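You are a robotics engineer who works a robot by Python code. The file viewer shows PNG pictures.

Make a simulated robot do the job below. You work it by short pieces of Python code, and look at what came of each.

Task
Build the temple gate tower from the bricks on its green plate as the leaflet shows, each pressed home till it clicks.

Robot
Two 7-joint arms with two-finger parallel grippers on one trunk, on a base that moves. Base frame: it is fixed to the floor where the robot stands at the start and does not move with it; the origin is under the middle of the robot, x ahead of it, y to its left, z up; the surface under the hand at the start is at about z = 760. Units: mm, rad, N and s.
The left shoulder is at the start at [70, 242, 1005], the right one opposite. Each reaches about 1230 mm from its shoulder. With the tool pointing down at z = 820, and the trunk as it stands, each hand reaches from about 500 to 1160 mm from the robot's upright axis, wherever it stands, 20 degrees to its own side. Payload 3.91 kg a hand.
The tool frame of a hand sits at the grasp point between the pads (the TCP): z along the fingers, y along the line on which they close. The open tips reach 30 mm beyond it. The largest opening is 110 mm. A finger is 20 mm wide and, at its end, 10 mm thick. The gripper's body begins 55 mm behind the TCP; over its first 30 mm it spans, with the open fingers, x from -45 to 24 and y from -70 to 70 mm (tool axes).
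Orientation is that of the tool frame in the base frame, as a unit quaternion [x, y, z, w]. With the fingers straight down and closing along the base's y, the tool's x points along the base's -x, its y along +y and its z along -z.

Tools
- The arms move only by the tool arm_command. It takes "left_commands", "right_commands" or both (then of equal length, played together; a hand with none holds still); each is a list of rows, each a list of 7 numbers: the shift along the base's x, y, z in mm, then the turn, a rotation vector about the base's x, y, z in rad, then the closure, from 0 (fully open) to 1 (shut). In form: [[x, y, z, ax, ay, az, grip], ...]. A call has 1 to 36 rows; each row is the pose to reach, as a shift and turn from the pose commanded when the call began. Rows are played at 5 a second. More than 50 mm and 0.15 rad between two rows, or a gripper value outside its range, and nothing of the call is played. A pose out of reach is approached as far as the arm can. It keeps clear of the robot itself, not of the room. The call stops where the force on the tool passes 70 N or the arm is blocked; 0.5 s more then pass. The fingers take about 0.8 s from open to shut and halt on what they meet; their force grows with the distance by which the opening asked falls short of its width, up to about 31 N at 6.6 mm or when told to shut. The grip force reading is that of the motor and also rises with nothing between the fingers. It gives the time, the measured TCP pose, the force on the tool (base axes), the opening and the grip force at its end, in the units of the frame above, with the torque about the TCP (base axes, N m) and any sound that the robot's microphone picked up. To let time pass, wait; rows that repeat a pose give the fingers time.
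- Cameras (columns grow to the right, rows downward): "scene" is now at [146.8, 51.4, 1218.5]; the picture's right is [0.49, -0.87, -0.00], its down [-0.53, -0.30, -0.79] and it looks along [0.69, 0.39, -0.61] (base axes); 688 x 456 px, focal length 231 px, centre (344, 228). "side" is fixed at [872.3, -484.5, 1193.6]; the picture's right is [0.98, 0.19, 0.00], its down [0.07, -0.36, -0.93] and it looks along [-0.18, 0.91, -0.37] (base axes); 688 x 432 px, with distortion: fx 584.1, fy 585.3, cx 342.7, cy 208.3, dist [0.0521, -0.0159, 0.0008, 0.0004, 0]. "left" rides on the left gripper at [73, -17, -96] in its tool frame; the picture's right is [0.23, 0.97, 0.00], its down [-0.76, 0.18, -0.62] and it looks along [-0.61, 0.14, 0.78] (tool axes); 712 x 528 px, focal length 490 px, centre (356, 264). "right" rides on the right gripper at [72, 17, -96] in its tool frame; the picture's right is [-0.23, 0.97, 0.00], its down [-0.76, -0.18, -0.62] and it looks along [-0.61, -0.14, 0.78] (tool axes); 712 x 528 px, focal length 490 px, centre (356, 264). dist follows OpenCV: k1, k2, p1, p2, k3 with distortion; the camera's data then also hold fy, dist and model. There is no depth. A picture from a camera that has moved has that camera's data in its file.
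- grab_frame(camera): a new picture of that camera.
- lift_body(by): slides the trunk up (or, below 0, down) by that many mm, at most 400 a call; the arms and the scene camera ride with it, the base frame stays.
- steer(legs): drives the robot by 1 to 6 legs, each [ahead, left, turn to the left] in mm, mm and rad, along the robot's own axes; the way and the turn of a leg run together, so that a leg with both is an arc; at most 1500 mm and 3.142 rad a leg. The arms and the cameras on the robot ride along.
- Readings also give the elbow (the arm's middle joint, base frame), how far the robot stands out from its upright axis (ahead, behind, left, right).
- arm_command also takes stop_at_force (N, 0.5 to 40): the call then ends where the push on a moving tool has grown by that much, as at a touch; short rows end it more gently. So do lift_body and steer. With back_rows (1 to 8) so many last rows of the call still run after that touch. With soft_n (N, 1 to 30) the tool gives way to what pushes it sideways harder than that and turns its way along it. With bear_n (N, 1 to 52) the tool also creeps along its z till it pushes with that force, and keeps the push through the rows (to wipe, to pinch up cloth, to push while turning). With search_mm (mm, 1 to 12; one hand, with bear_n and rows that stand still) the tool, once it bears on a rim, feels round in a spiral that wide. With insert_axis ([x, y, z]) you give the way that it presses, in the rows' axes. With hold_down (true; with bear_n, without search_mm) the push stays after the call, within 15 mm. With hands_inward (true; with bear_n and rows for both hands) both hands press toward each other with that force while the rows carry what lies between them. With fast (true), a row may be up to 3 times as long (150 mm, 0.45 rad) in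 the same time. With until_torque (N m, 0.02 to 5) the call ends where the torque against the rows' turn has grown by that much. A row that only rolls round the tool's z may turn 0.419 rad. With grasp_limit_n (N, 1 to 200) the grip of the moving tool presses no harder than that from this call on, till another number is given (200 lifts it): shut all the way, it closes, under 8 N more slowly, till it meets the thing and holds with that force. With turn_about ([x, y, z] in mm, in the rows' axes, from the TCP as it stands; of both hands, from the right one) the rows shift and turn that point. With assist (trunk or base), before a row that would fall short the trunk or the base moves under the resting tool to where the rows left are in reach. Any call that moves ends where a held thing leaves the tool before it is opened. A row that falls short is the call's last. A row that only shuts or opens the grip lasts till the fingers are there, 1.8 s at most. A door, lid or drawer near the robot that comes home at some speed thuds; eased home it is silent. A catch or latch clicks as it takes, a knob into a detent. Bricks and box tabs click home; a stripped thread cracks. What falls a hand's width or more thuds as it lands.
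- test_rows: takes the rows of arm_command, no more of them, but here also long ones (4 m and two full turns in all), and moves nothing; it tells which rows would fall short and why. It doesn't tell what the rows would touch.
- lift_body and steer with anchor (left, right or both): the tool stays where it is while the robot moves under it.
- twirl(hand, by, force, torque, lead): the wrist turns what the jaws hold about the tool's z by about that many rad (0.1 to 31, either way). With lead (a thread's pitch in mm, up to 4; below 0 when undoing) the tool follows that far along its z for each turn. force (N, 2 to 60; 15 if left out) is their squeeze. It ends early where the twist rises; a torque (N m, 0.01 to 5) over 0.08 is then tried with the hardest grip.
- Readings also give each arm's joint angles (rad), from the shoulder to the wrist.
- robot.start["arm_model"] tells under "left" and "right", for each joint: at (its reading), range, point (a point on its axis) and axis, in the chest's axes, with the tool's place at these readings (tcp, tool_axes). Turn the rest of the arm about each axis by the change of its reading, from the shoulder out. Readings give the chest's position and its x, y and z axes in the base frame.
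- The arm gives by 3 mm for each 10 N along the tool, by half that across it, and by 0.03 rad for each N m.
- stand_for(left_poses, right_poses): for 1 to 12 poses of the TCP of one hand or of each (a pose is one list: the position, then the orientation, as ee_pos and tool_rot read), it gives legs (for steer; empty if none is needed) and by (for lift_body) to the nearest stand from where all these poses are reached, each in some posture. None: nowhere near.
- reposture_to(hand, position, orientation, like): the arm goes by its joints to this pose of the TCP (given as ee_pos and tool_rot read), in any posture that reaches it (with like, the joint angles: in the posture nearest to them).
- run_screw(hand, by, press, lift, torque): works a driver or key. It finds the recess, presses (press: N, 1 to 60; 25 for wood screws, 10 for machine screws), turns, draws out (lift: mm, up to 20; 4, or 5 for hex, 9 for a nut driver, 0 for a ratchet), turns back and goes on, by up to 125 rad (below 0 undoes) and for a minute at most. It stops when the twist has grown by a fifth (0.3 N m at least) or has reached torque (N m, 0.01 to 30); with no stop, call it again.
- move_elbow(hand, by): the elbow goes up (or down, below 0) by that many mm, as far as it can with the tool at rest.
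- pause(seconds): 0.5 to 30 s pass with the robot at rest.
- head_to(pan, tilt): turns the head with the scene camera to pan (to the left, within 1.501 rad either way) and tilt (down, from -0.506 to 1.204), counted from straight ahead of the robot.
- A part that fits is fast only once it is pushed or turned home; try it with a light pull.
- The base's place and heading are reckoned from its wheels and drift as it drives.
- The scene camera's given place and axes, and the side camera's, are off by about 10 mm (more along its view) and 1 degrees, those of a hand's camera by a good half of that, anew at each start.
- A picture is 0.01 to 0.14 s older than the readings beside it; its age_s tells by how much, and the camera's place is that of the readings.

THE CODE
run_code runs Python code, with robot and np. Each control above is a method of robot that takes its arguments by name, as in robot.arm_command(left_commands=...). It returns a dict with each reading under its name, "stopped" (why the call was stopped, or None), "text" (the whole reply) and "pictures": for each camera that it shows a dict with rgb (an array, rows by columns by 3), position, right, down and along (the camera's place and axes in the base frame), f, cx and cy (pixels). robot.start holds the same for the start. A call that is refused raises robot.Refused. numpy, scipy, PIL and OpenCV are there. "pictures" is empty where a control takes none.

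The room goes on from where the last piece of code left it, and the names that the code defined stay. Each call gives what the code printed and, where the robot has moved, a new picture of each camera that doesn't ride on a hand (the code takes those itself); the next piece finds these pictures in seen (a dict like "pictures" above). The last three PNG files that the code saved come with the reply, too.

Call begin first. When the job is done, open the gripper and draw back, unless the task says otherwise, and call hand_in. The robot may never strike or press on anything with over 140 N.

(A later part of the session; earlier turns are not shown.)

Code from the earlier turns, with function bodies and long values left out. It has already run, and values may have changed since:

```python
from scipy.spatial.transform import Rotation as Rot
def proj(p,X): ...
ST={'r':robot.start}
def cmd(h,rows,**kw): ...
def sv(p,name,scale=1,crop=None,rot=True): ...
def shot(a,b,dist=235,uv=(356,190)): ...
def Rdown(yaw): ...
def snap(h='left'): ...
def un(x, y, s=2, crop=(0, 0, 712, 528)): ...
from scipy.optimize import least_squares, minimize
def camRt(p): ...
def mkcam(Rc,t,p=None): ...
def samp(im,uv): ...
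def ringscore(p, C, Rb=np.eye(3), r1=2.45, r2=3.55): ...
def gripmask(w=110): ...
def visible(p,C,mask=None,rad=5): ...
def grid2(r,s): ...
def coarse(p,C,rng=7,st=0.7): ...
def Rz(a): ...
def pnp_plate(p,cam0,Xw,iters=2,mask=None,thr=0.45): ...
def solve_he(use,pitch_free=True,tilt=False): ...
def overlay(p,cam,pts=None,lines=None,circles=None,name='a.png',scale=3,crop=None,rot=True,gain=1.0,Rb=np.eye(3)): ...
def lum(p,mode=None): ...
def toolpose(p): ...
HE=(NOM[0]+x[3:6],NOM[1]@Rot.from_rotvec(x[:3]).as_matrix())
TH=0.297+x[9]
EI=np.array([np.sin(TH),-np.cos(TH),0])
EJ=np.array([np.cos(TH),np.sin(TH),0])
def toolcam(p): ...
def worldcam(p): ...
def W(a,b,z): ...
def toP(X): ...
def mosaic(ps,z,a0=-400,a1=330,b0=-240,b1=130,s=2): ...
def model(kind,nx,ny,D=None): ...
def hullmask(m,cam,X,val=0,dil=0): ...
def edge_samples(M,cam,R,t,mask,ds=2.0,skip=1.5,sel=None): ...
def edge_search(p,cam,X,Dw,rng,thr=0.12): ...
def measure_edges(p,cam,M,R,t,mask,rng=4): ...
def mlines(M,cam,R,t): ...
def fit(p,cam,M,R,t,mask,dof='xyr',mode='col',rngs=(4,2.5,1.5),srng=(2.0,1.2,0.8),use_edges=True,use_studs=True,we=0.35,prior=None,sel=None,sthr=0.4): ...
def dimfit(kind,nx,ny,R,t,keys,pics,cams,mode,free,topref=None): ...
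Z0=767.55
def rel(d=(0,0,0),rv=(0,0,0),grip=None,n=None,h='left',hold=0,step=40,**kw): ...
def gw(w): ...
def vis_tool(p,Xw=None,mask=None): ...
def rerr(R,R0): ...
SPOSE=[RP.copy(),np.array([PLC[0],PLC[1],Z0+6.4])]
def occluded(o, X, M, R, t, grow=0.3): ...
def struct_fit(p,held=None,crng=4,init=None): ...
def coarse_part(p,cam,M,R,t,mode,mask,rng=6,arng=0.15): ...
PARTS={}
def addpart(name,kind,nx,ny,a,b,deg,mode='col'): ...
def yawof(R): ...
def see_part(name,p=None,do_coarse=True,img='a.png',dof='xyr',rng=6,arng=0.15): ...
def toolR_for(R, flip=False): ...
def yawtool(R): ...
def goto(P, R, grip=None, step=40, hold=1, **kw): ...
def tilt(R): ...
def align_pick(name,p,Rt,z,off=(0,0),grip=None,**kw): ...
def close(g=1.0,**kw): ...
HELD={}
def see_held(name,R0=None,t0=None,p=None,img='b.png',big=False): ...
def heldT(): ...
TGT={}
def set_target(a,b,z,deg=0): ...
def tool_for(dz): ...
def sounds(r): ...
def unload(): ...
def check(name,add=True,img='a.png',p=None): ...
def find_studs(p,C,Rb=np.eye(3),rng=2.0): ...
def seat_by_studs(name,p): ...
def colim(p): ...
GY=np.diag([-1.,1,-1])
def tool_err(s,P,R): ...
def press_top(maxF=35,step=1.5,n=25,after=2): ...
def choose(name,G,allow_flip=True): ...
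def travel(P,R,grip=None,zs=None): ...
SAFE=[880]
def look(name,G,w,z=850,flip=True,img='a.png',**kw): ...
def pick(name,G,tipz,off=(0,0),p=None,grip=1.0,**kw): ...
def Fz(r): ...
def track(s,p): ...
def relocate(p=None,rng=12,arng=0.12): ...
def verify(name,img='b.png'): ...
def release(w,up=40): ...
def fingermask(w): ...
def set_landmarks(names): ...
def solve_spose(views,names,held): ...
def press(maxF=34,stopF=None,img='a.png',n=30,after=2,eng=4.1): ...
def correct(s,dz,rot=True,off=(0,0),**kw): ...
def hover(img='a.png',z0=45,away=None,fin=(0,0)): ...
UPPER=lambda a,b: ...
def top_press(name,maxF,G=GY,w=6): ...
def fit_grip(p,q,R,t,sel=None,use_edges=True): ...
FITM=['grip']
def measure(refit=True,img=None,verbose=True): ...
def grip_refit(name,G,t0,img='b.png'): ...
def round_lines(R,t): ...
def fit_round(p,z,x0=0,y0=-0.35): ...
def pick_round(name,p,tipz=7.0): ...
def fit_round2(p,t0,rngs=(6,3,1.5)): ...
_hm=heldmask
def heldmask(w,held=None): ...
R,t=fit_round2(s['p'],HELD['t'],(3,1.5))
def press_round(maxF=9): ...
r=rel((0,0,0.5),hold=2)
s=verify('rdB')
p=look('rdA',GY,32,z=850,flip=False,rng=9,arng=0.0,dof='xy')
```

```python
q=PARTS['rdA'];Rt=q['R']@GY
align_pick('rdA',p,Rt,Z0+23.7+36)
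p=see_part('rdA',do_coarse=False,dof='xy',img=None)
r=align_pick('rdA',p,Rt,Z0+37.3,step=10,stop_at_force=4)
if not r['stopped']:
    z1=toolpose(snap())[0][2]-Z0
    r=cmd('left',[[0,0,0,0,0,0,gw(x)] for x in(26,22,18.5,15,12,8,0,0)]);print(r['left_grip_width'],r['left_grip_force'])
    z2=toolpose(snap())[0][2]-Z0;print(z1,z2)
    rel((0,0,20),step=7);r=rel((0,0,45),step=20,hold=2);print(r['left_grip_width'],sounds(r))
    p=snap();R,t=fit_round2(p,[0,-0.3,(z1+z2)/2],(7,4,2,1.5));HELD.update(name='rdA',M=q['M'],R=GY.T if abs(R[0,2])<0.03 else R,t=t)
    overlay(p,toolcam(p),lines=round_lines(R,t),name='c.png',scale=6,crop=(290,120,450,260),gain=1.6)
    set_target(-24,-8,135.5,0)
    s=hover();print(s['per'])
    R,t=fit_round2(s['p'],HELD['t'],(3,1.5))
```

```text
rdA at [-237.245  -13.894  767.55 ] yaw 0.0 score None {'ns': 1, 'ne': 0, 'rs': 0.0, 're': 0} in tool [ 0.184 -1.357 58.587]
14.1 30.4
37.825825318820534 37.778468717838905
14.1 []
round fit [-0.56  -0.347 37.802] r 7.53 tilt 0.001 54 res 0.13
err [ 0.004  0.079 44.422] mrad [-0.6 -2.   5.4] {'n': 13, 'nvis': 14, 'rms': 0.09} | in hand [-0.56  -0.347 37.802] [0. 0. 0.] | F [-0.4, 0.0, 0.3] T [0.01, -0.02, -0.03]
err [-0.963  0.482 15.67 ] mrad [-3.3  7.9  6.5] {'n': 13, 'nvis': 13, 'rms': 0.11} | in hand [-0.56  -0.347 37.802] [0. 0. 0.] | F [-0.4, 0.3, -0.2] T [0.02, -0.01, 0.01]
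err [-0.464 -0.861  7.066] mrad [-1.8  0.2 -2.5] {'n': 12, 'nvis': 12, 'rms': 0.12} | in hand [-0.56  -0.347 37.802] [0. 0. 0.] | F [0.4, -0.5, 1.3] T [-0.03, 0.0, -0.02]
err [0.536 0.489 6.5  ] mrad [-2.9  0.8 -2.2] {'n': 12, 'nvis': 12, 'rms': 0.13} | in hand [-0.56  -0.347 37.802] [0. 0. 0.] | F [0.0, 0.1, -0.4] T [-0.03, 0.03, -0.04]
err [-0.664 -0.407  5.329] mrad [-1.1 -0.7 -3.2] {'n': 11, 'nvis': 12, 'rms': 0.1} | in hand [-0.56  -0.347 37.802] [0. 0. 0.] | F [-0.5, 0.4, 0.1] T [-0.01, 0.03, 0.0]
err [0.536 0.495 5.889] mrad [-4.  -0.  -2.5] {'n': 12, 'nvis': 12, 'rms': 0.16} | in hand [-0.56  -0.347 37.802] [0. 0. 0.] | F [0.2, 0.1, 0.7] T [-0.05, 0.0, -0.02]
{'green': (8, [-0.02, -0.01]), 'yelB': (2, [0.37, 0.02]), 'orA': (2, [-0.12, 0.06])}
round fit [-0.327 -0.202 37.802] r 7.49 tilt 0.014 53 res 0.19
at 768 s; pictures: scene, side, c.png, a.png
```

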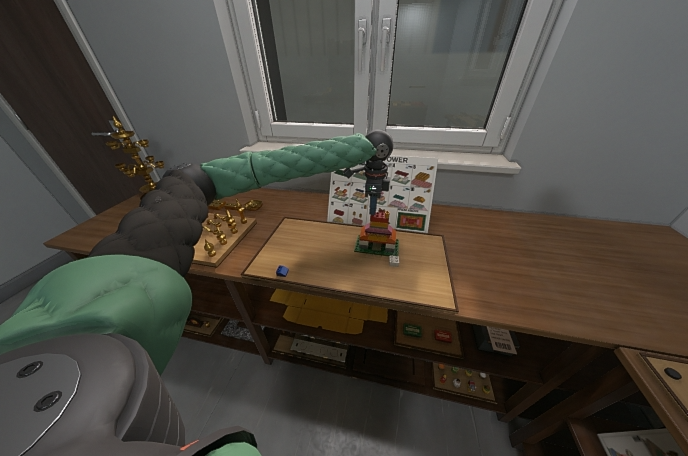

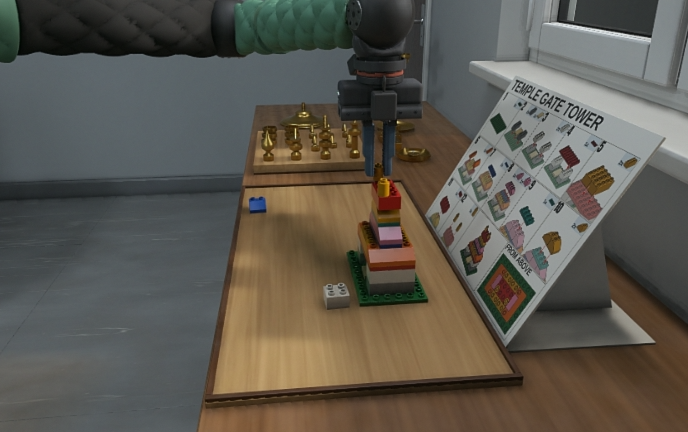

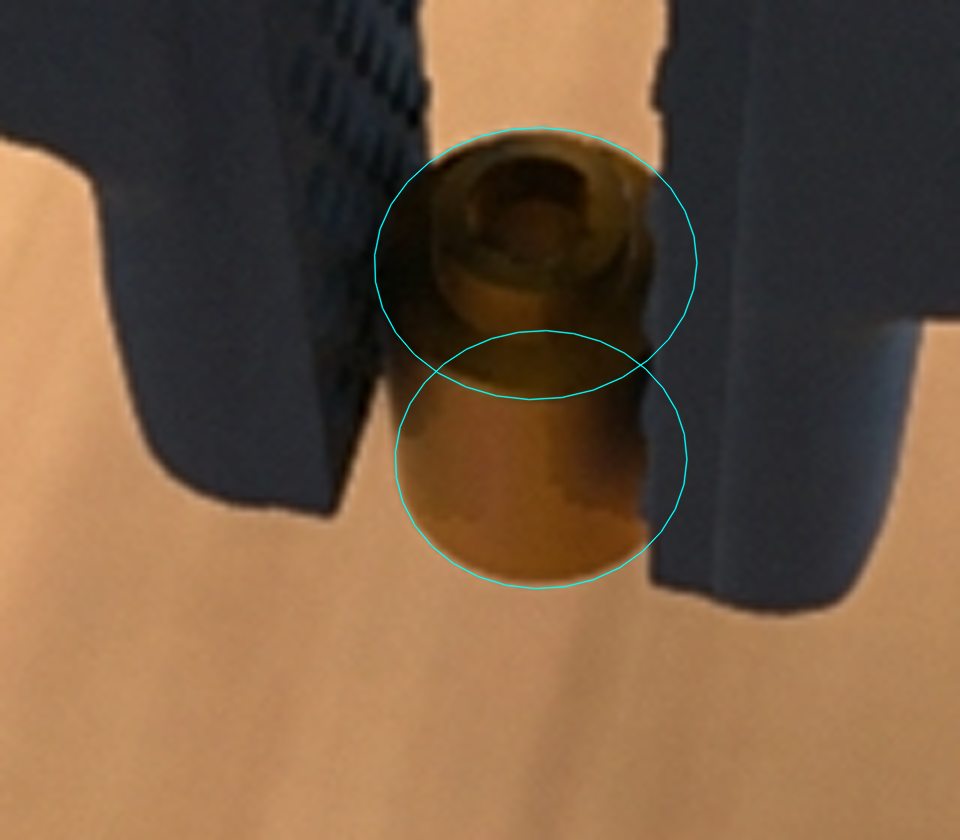

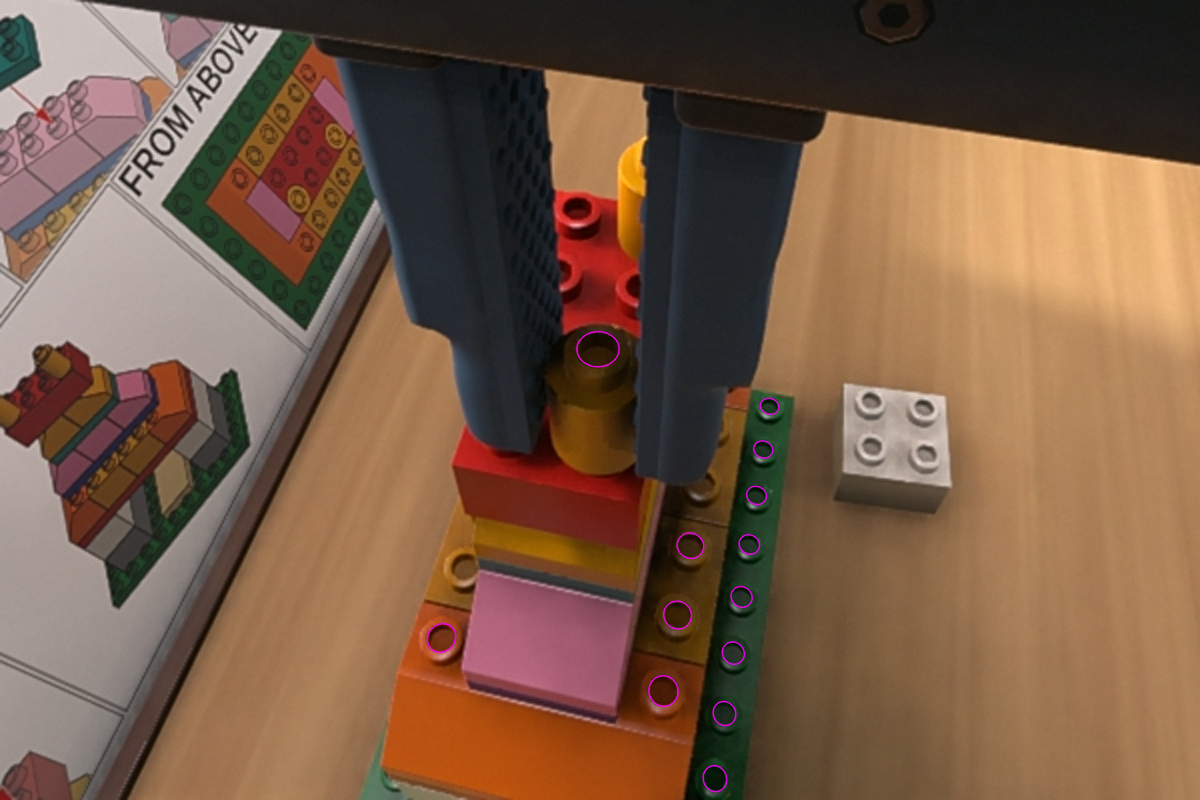

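```python
s=measure()
print(s['e'], TGT, HELD)
sv(snap(),'a.png',2)
```

```text
err [0.535 0.469 5.831] mrad [-3.6 -0.4 -3.1] {'n': 12, 'nvis': 12, 'rms': 0.14} | in hand [-0.56  -0.347 37.802] [0. 0. 0.] | F [0.2, 0.1, 0.7] T [-0.05, 0.0, -0.02]
[0.535 0.469 5.831] {'R': array([[1., 0., 0.],
       [0., 1., 0.],
       [0., 0., 1.]]), 't': array([-24. ,  -8. , 135.5])} {'name': 'rdA', 'R': array([[-1.,  0.,  0.],
       [ 0.,  1.,  0.],
       [ 0.,  0., -1.]]), 't': array([-0.56 , -0.347, 37.802]), 'M': {'kind': 'round', 'nx': 1, 'ny': 1, 'h': 19.2, 'E': [], 'studs': array([[ 0. ,  0. , 23.7]]), 'verts': array([[-7.8,  7.8,  0. ],
       [-7.8, -7.8,  0. ],
       [ 7.8,  7.8,  0. ],
       [ 7.8, -7.8,  0. ],
       [ 7.8,  7.8, 19.2],
       [ 7.8, -7.8, 19.2],
       [-7.8,  7.8, 19.2],
       [-7.8, -7.8, 19.2]])}}
at 768 s; pictures: a.png
```

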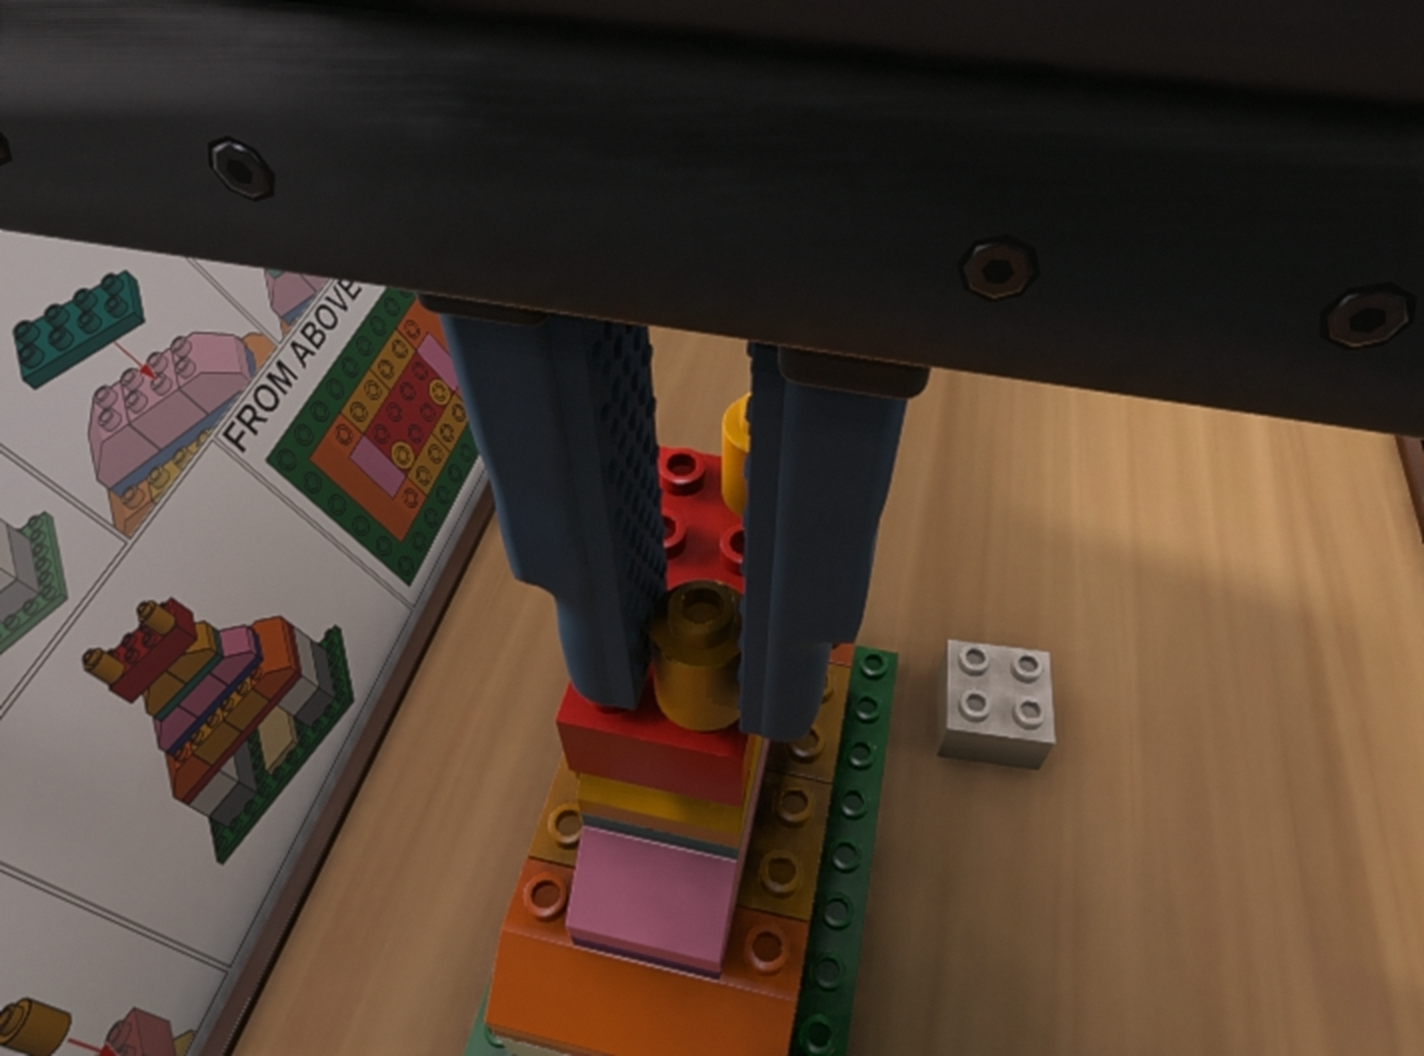

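```python
ok=press_round(); print(ok)
```

```text
0 [] e [ 0.77 -0.06  5.27] F [-0.05, -0.67, 0.08] 12 None
1 [] e [-0.54  0.21  4.13] F [0.27, -0.12, -0.37] 12 None
2 [] e [-0.42 -0.31  3.72] F [0.19, -0.31, 0.32] 11 None
3 [] e [-0.33 -0.13  3.71] F [-0.23, 0.07, -0.07] 12 None
4 [] e [-0.33 -0.26  3.52] F [0.13, 0.34, 3.22] 12 None
5 [] e [-0.37 -0.21  3.53] F [-1.64, 0.16, 4.89] 11 None
6 [] e [-0.37 -0.17  3.47] F [-1.81, 0.09, 5.33] 12 None
7 [] e [-0.36 -0.22  3.56] F [-0.31, 1.38, 7.89] 12 None
8 [] e [-0.37 -0.12  3.39] F [-1.93, 0.1, 7.56] 11 None
9 [] e [-0.42 -0.37  3.68] F [-0.2, 1.59, 9.44] 11 None
round fit [-0.31  -0.163 37.802] r 7.47 tilt 0.013 54 res 0.18
False
at 777 s; pictures: scene, side, a.png
```

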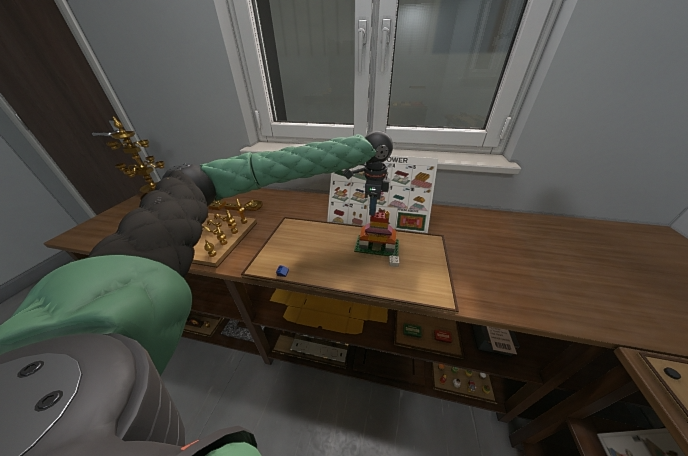

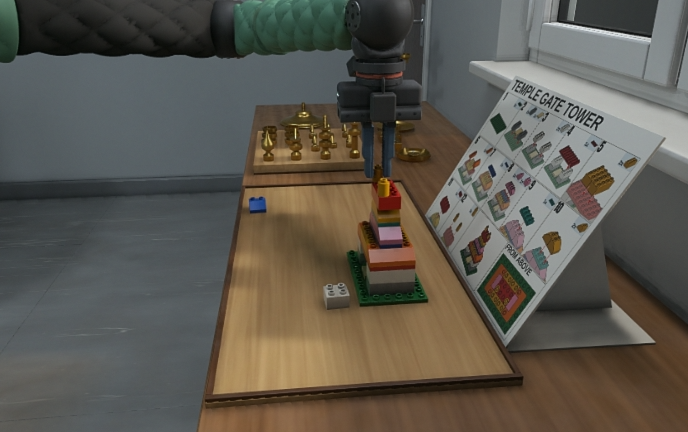

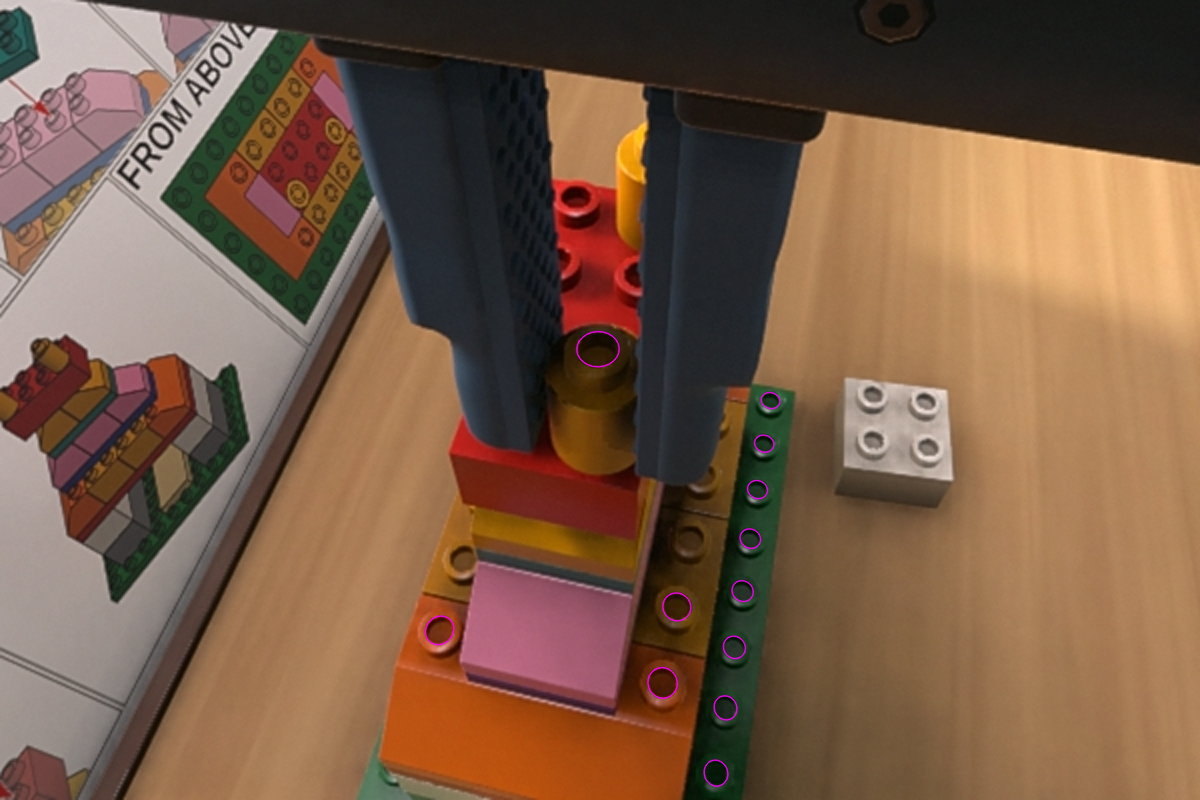

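```python
r=rel((0,0,7),step=3,hold=3); print(sounds(r), r.get('left_mean force'))
s=measure(img='a.png')
print([k for k in s.keys()], s['info'], s['per'])
```

```text
[] [-0.2, -0.16, 0.05]
err [-0.32   0.457  6.06 ] mrad [-1.5 -0.4 -3.5] {'n': 13, 'nvis': 13, 'rms': 0.09} | in hand [-0.56  -0.347 37.802] [0. 0. 0.] | F [0.4, -0.3, 0.3] T [0.0, 0.01, -0.01]
['P', 'R', 'cam', 'info', 'per', 'X', 'uv', 'p', 'Rp', 'tp', 'e', 'er'] {'n': 13, 'nvis': 13, 'rms': 0.09} {'green': (8, [0.01, 0.0]), 'yelB': (2, [0.01, -0.18]), 'orA': (2, [-0.11, 0.06]), 'red': (1, [0.12, 0.12])}
at 778 s; pictures: scene, side, a.png
```

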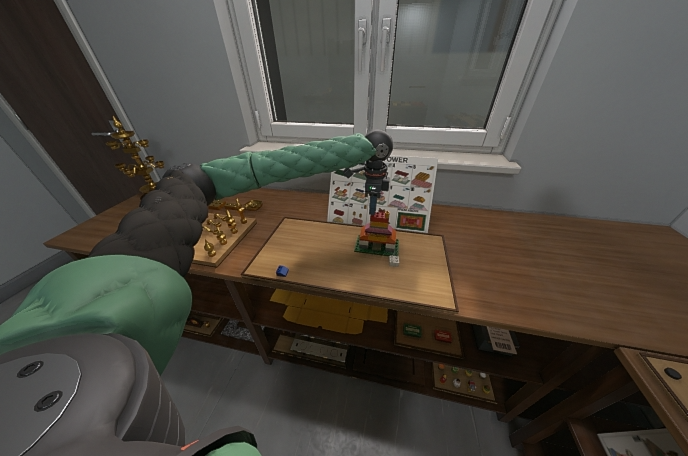

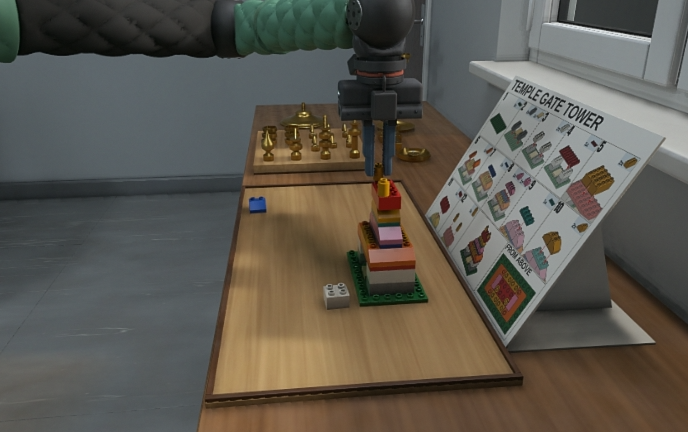

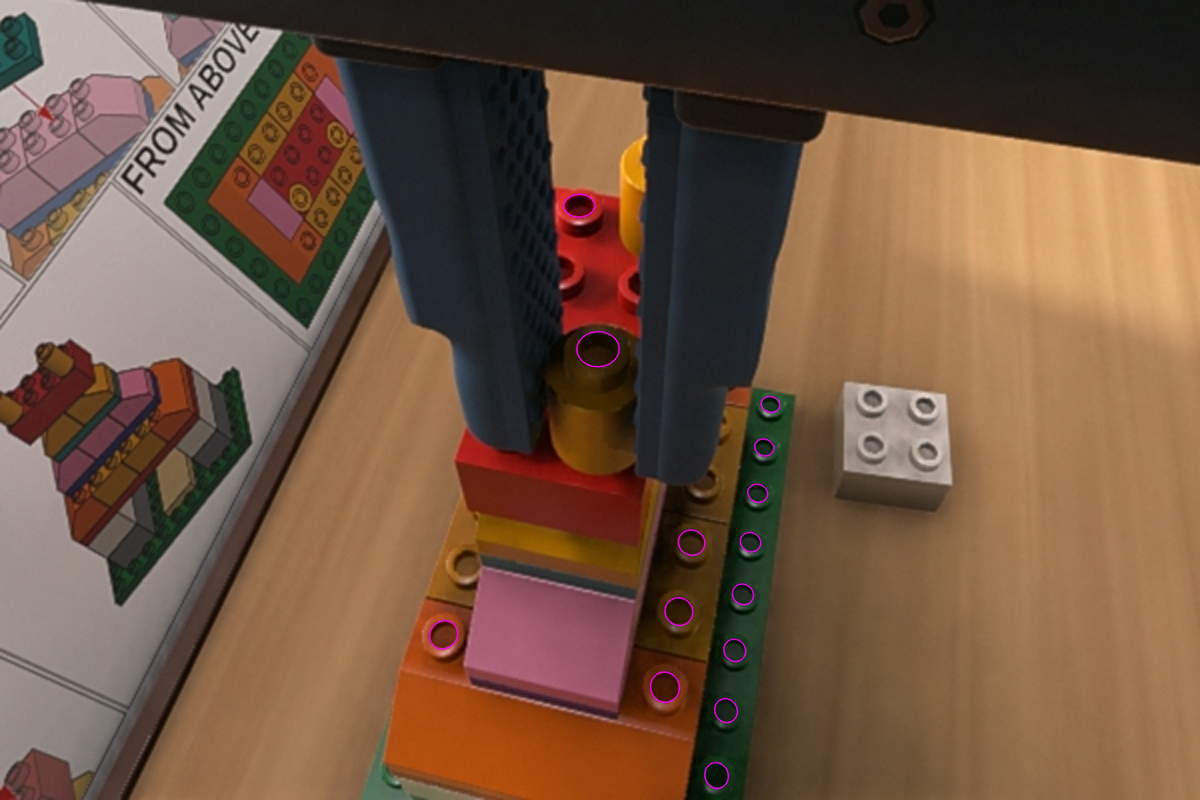

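```python
from PIL import Image, ImageDraw
def big(p,cam,curves,name,crop=(270,80,400,280),sc=7,gain=1.8):
    im=Image.fromarray(np.clip(p['rgb'].astype(float)*gain,0,255).astype('uint8')).crop(crop).resize(((crop[2]-crop[0])*sc,(crop[3]-crop[1])*sc),Image.BICUBIC)
    d=ImageDraw.Draw(im)
    for X,c in curves:
        uv=(proj(cam,np.array(X,float))+0.5-np.array(crop[:2]))*sc
        for u in uv: d.ellipse([u[0]-1,u[1]-1,u[0]+1,u[1]+1],fill=c)
    im.save(name)
def circ(c,r,n=48): 
    a=np.linspace(0,2*np.pi,n,endpoint=False);return np.array(c)+np.c_[r*np.cos(a),r*np.sin(a),0*a]
def seg(a,b,n=30): return np.linspace(a,b,n)
zt=135.5
cur=[(seg([-31.9,-15.9,zt],[-31.9,15.9,zt]),'cyan'),(seg([-31.9,15.9,zt],[31.9,15.9,zt]),'cyan'),(seg([-31.9,-15.9,zt],[31.9,-15.9,zt]),'cyan'),(seg([31.9,-15.9,zt],[31.9,15.9,zt]),'cyan'),
(seg([-31.9,-15.9,zt-19.2],[-31.9,15.9,zt-19.2]),'cyan'),(seg([-31.9,-15.9,zt-19.2],[-31.9,-15.9,zt]),'cyan'),(seg([-31.9,15.9,zt-19.2],[-31.9,15.9,zt]),'cyan'),
(circ(s['tp'],7.7),'lime'),(circ(s['tp']+[0,0,19.2],7.7),'lime'),(circ(s['tp']+[0,0,23.7],4.8),'lime')]
for a in(-8,8,24):
    for b in (-8,8): cur.append((circ([a,b,zt+4.5],4.8),'white'))
big(s['p'],s['cam'],cur,'a.png'); big(s['p'],s['cam'],[],'b.png')
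```

```text
at 778 s; pictures: a.png, b.png
```

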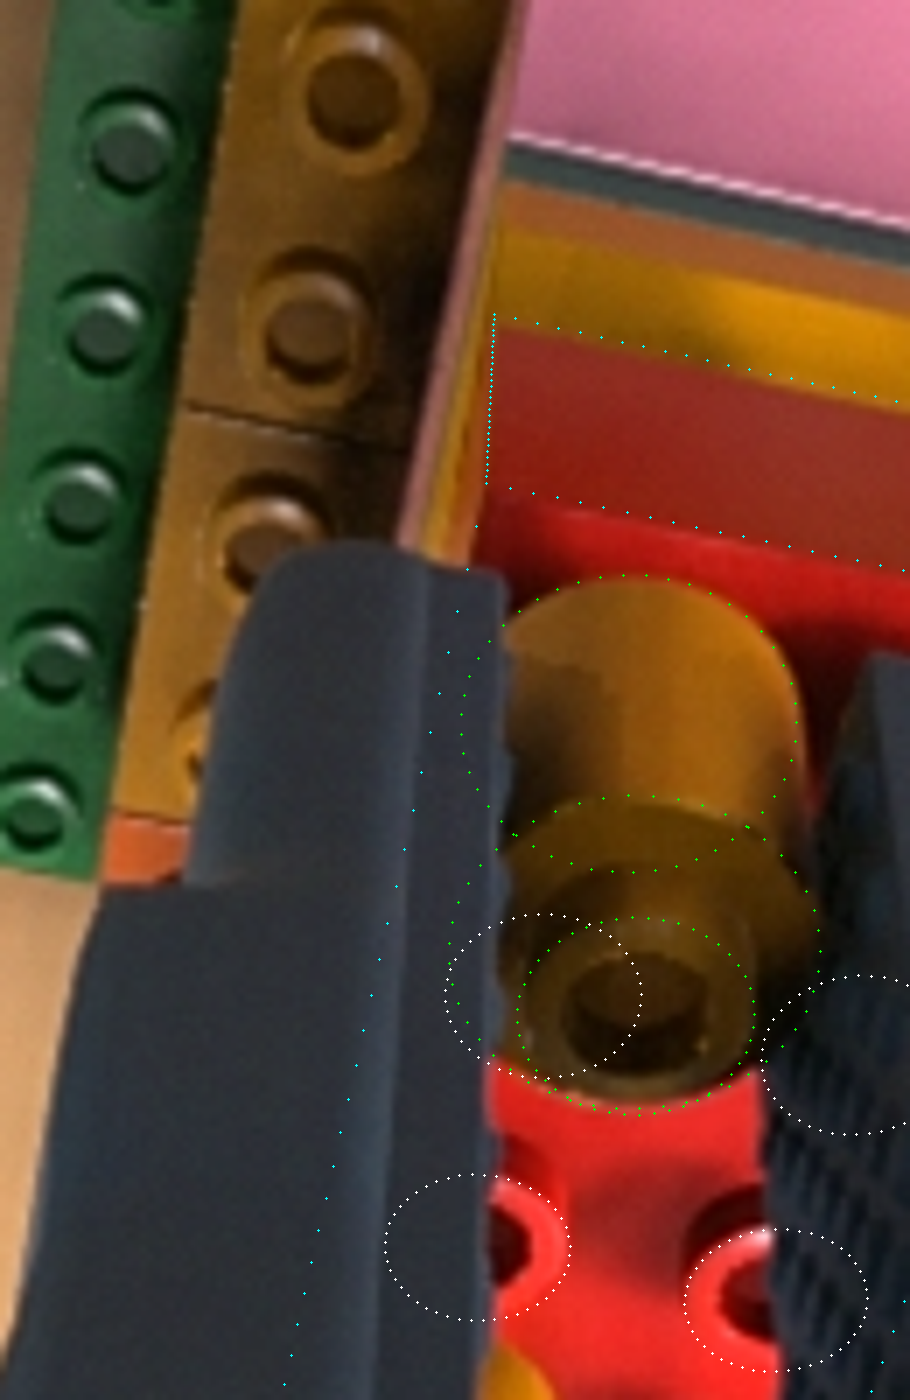

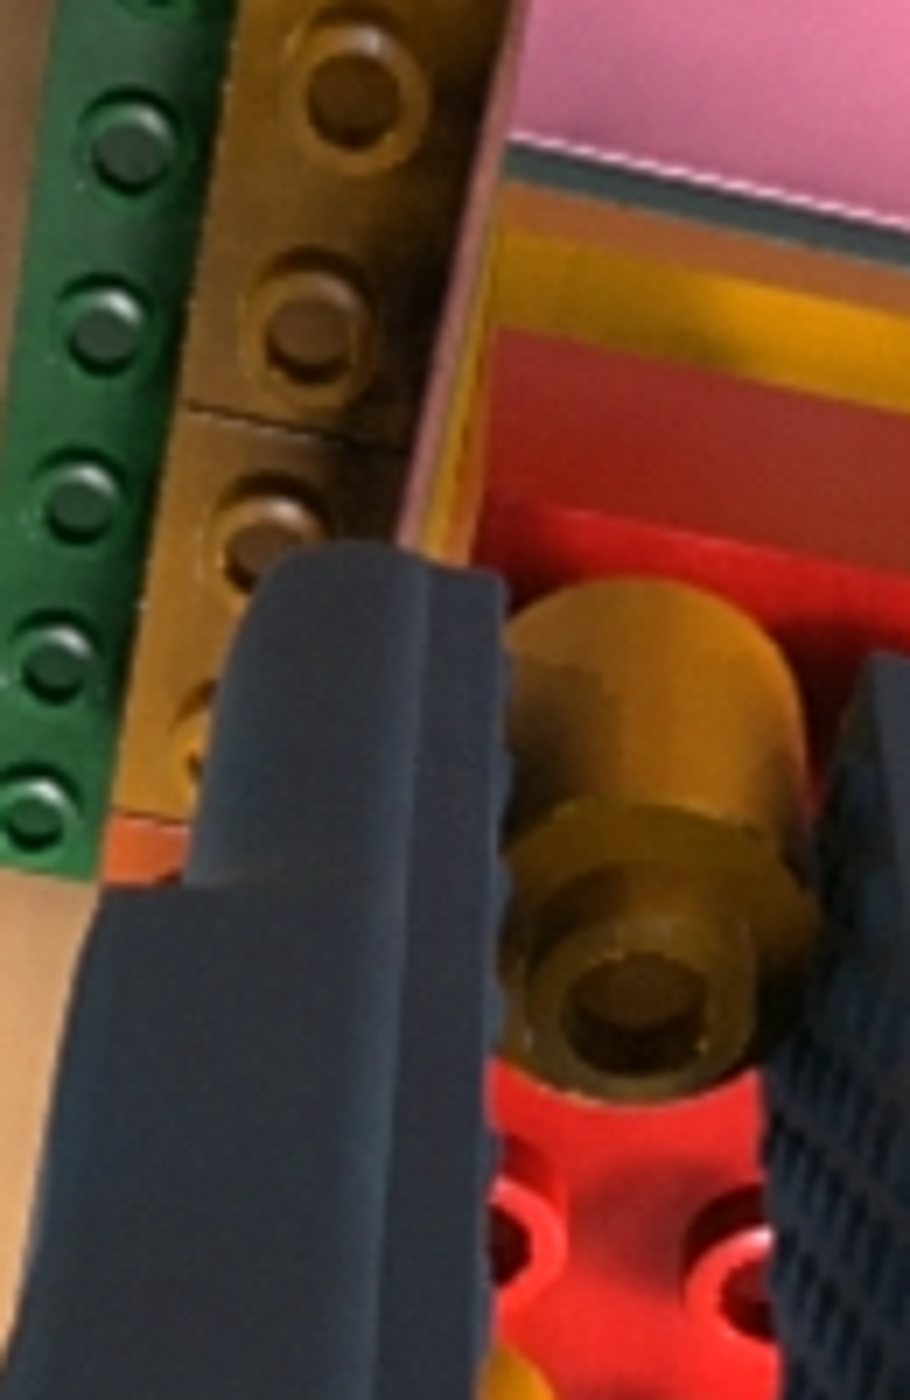

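```python
R_,t_=fit_round2(s['p'],HELD['t'],(3,1.5))
HELD['t']=np.array([-0.33,-0.25,37.8]); AIM=np.array([0.2,0.0])
s=measure()
for i in range(6):
    d=np.r_[-0.45*(s['e'][:2]-AIM), -0.5*(s['e'][2]-4.9)]
    r=rel(SPOSE[0]@d,hold=3); s=measure()
    if np.linalg.norm(s['e'][:2]-AIM)<0.25 and s['e'][2]<5.4: break
```

```text
round fit [-0.35  -0.236 37.802] r 7.52 tilt 0.011 53 res 0.15
err [-0.56   0.539  6.056] mrad [-1.1 -0.5 -3.8] {'n': 13, 'nvis': 13, 'rms': 0.11} | in hand [-0.33 -0.25 37.8 ] [0. 0. 0.] | F [0.4, -0.3, 0.3] T [0.0, 0.01, -0.01]
err [-0.255 -0.01   5.251] mrad [-1.8 -0.8 -3.1] {'n': 12, 'nvis': 12, 'rms': 0.1} | in hand [-0.33 -0.25 37.8 ] [0. 0. 0.] | F [0.5, 0.2, 0.2] T [0.01, -0.04, 0.02]
err [-0.339 -0.039  5.506] mrad [-1.6 -0.4 -2.6] {'n': 12, 'nvis': 12, 'rms': 0.12} | in hand [-0.33 -0.25 37.8 ] [0. 0. 0.] | F [-0.1, 0.9, -0.1] T [0.01, 0.0, -0.04]
err [ 0.829 -0.181  5.161] mrad [-2.  -0.  -2.8] {'n': 11, 'nvis': 12, 'rms': 0.13} | in hand [-0.33 -0.25 37.8 ] [0. 0. 0.] | F [0.2, -0.1, 0.1] T [-0.01, -0.02, 0.02]
err [0.715 0.506 4.892] mrad [-2.   0.6 -2.4] {'n': 12, 'nvis': 12, 'rms': 0.1} | in hand [-0.33 -0.25 37.8 ] [0. 0. 0.] | F [-0.1, -1.0, 0.2] T [-0.03, 0.01, 0.01]
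err [-0.155 -0.011  4.2  ] mrad [-2.2 -0.3 -2.5] {'n': 12, 'nvis': 12, 'rms': 0.13} | in hand [-0.33 -0.25 37.8 ] [0. 0. 0.] | F [-0.3, -0.9, -0.3] T [0.01, -0.02, -0.01]
err [-0.127  0.046  4.393] mrad [-3.1  0.  -2.5] {'n': 12, 'nvis': 12, 'rms': 0.13} | in hand [-0.33 -0.25 37.8 ] [0. 0. 0.] | F [-0.5, -1.2, -0.9] T [0.02, -0.02, 0.02]
at 784 s; pictures: scene, side
```

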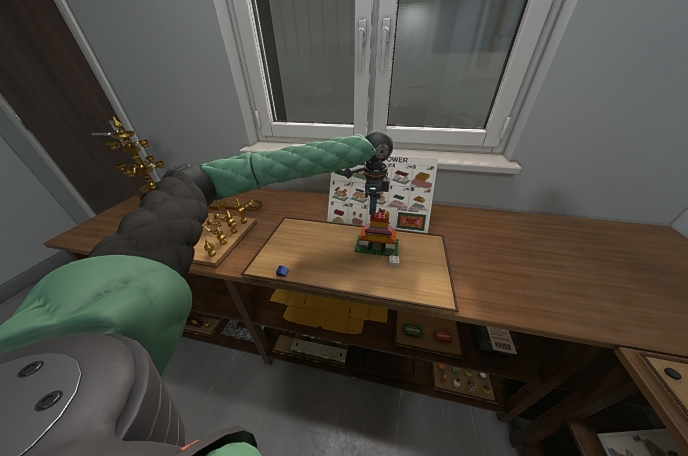

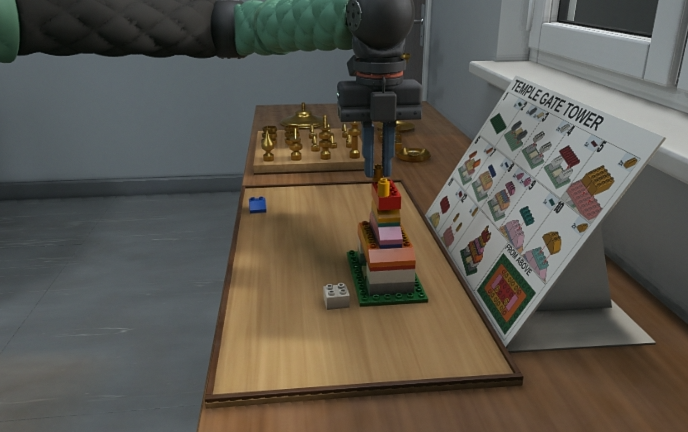

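```python
def press2(maxF=9):
    clicked=False;s=measure(verbose=False);wait=0
    for i in range(24):
        F=Fz(ST['r']);d=np.array([0,0,-0.6])
        if s['e'][2]>3.2:
            d[:2]=-0.35*(s['e'][:2]-AIM)
            if F>3.0: d[2]=-0.15
        if s['e'][2]<0.8 and F>4.5 and wait<3: d[:]=0;wait+=1
        r=rel(SPOSE[0]@d,hold=3);s=measure(verbose=False);F=Fz(r)
        print(i,sounds(r),'e',s['e'].round(2),'F',r.get('left_mean force'),s['info']['n'],s['per'].get('red'))
        if any('click' in x for x in sounds(r)): clicked=True;break
        if F>maxF or r['stopped']: break
    s=measure(img='a.png',verbose=False);fit_round2(s['p'],HELD['t'],(3,1.5))
    return clicked
ok=press2(); print(ok)
```

```text
0 [] e [-0.14  0.02  4.24] F [0.14, 0.11, 0.01] 12 None
1 [] e [-0.11 -0.51  4.01] F [-0.24, 0.1, 0.01] 12 None
2 [] e [-0.1   0.3   3.28] F [0.17, -0.39, -0.22] 11 None
3 [] e [-0.07 -0.33  3.38] F [0.11, 0.08, 0.2] 11 None
4 [] e [ 0.17 -0.06  2.56] F [0.78, 0.17, 1.31] 11 None
5 [] e [ 0.08 -0.09  2.26] F [-0.66, -0.03, 2.59] 11 None
6 [] e [ 0.17 -0.18  2.02] F [0.09, 0.54, 3.2] 11 None
7 [] e [ 0.23 -0.09  1.  ] F [0.75, 0.8, 3.0] 11 None
8 [] e [ 0.26 -0.23  0.96] F [0.41, 0.53, 2.75] 12 None
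9 [] e [ 0.17 -0.12 -0.15] F [1.08, 0.57, 2.91] 12 None
10 [] e [ 0.17 -0.07 -0.12] F [-0.6, 1.5, 2.88] 11 None
11 ['heard: click'] e [ 0.15 -0.05 -0.4 ] F [-1.62, 0.42, 4.84] 12 None
round fit [-0.448 -0.264 37.8  ] r 7.59 tilt 0.013 53 res 0.31
True
at 795 s; pictures: scene, side, a.png
```

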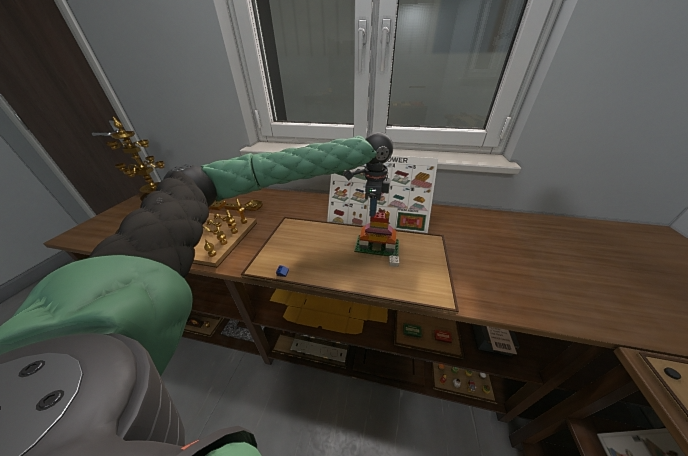

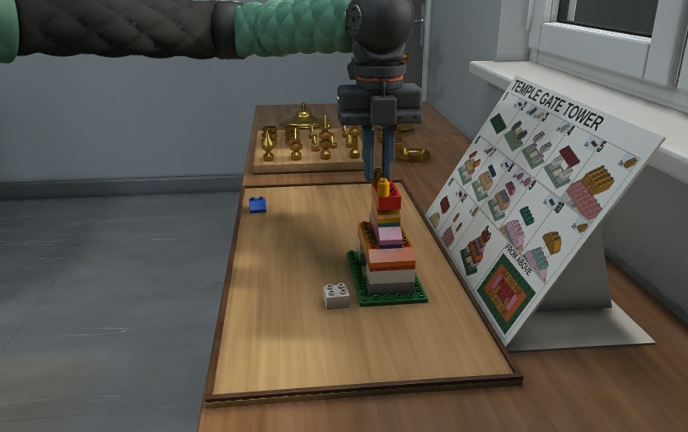

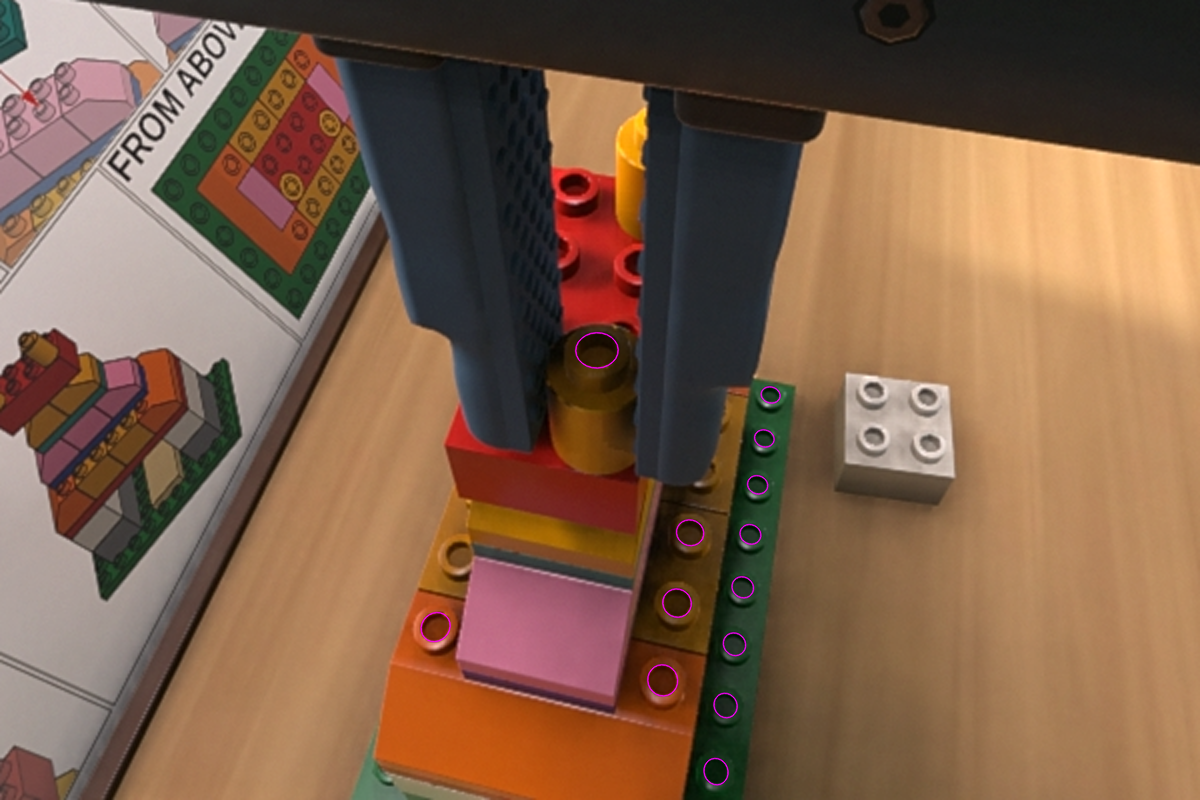

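```python
rel((0,0,0.5),hold=2); release(32); s=verify('rdA')
```

```text
unloaded [-1.2, 0.5, 3.5] []
released []
relocate 0.6 0.0 [0. 0. 0.]
seat rdA [ 0.072 -0.095  0.023] [ 0.5  0.4 -0. ] {'ns': 1, 'ne': 0, 'rs': 0.0, 're': 0} {'n': 17, 'nvis': 17, 'rms': 0.13} {'green': (5, [0.01, -0.08]), 'yelA': (1, [0.15, -0.02]), 'yelB': (2, [0.06, 0.05]), 'orA': (2, [-0.2, 0.16]), 'red': (5, [-0.02, 0.01]), 'rdB': (1, [-0.08, 0.08]), 'rdA': (1, [0.36, -0.18])}
plate now at [ -3.85   -0.434 773.679] yaw 0.37
rdA height over seat by studs 0.2 +- 0.12 1 {'n': 17, 'nvis': 17, 'rms': 0.13}
at 800 s; pictures: scene, side, b.png
```

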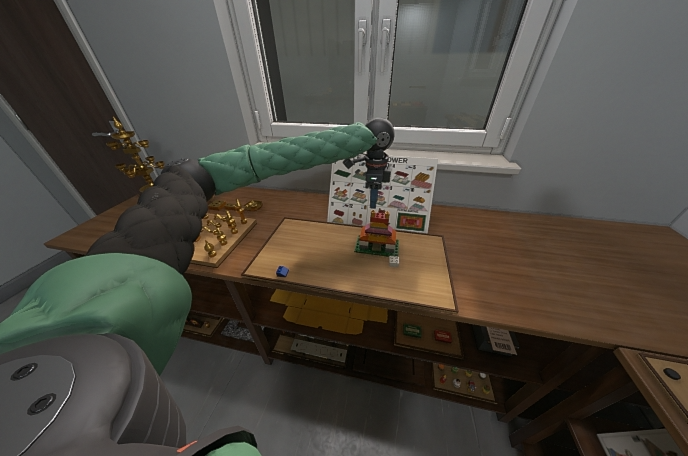

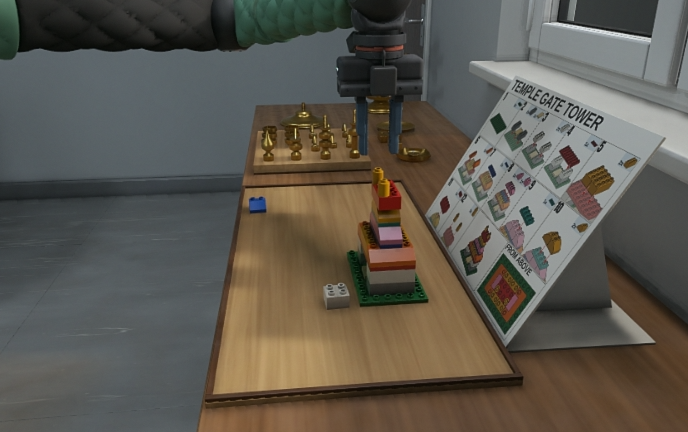

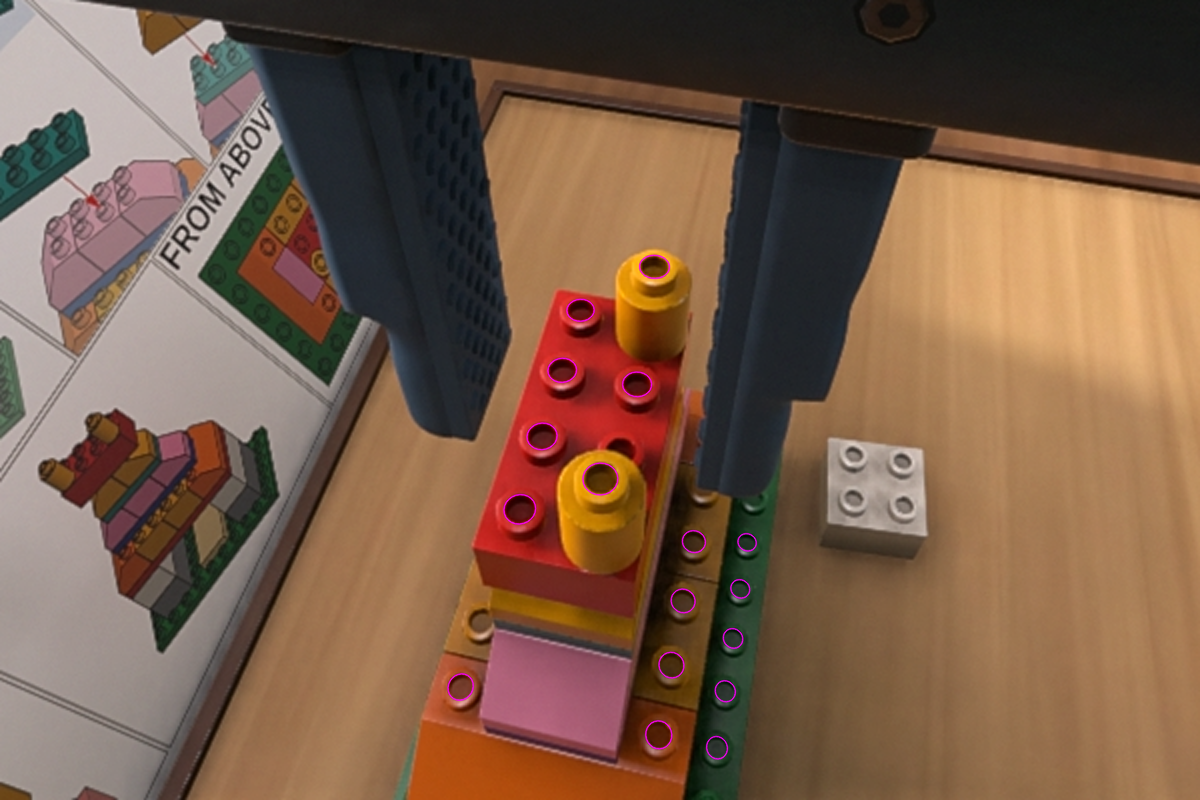

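```python
print(TH, EI, EJ, ST['r']['left_ee_pos'] if 'left_ee_pos' in ST['r'] else [k for k in ST['r']])
r=rel((0,0,40),step=20,hold=1); print(sounds(r), r['stopped'])
r=rel(-EJ*90,step=30,hold=1); print(sounds(r), r['stopped'])
r=rel(grip=0,hold=3); print(r['text'])
sv(snap(),'a.png',2)
```

```text
0.29805807078467683 [ 0.294 -0.956  0.   ] [0.956 0.294 0.   ] [770.2, 301.8, 985.2]
[] None
[] None
time: 803.2
left_ee_pos: [684.3, 275.9, 1025.8]
left_tool_rot: [0.594, 0.805, 0.002, 0.001]
left_force: [0.1, -0.6, -0.1]
left_mean force: [0.05, -0.03, 0.21]
left_torque: [-0.03, -0.02, 0.0]
left_grip_width: 109.7
left_grip_force: 0.1
left_joint angles: [1.44, 0.997, -1.267, 2.039, 1.583, -1.77, -0.239]
left_elbow: [391.3, 675.6, 1116.7]
right_ee_pos: [598.2, -381.3, 1132.9]
right_tool_rot: [0.001, 1.0, 0.001, 0.001]
right_force: [0.4, 0.8, 0.4]
right_mean force: [-0.07, 0.04, -0.01]
right_torque: [0.0, -0.02, 0.02]
right_grip_width: 110.1
right_grip_force: 0.1
right_joint angles: [1.77, 1.253, -1.415, 2.143, -1.335, 1.817, -2.218]
right_elbow: [266.9, -743.8, 1195.9]
left joints allow a turn about the tool's z of: [2.618, -3.142]
trunk travel left (down, up): [-595.0, 345.0]
robot x, y, heading: [-1.9, -0.7, -0.003]
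stands out: [755.0, 270.0, 766.0, 832.0]
chest position: [9.0, -1.5, 1149.0]
chest axes: [[1.0, 0.0, -0.008], [0.0, 1.0, 0.0007], [0.008, -0.0007, 1.0]]
head pan, tilt: [0.508, 0.646]
at 803 s; pictures: scene, side, a.png
```

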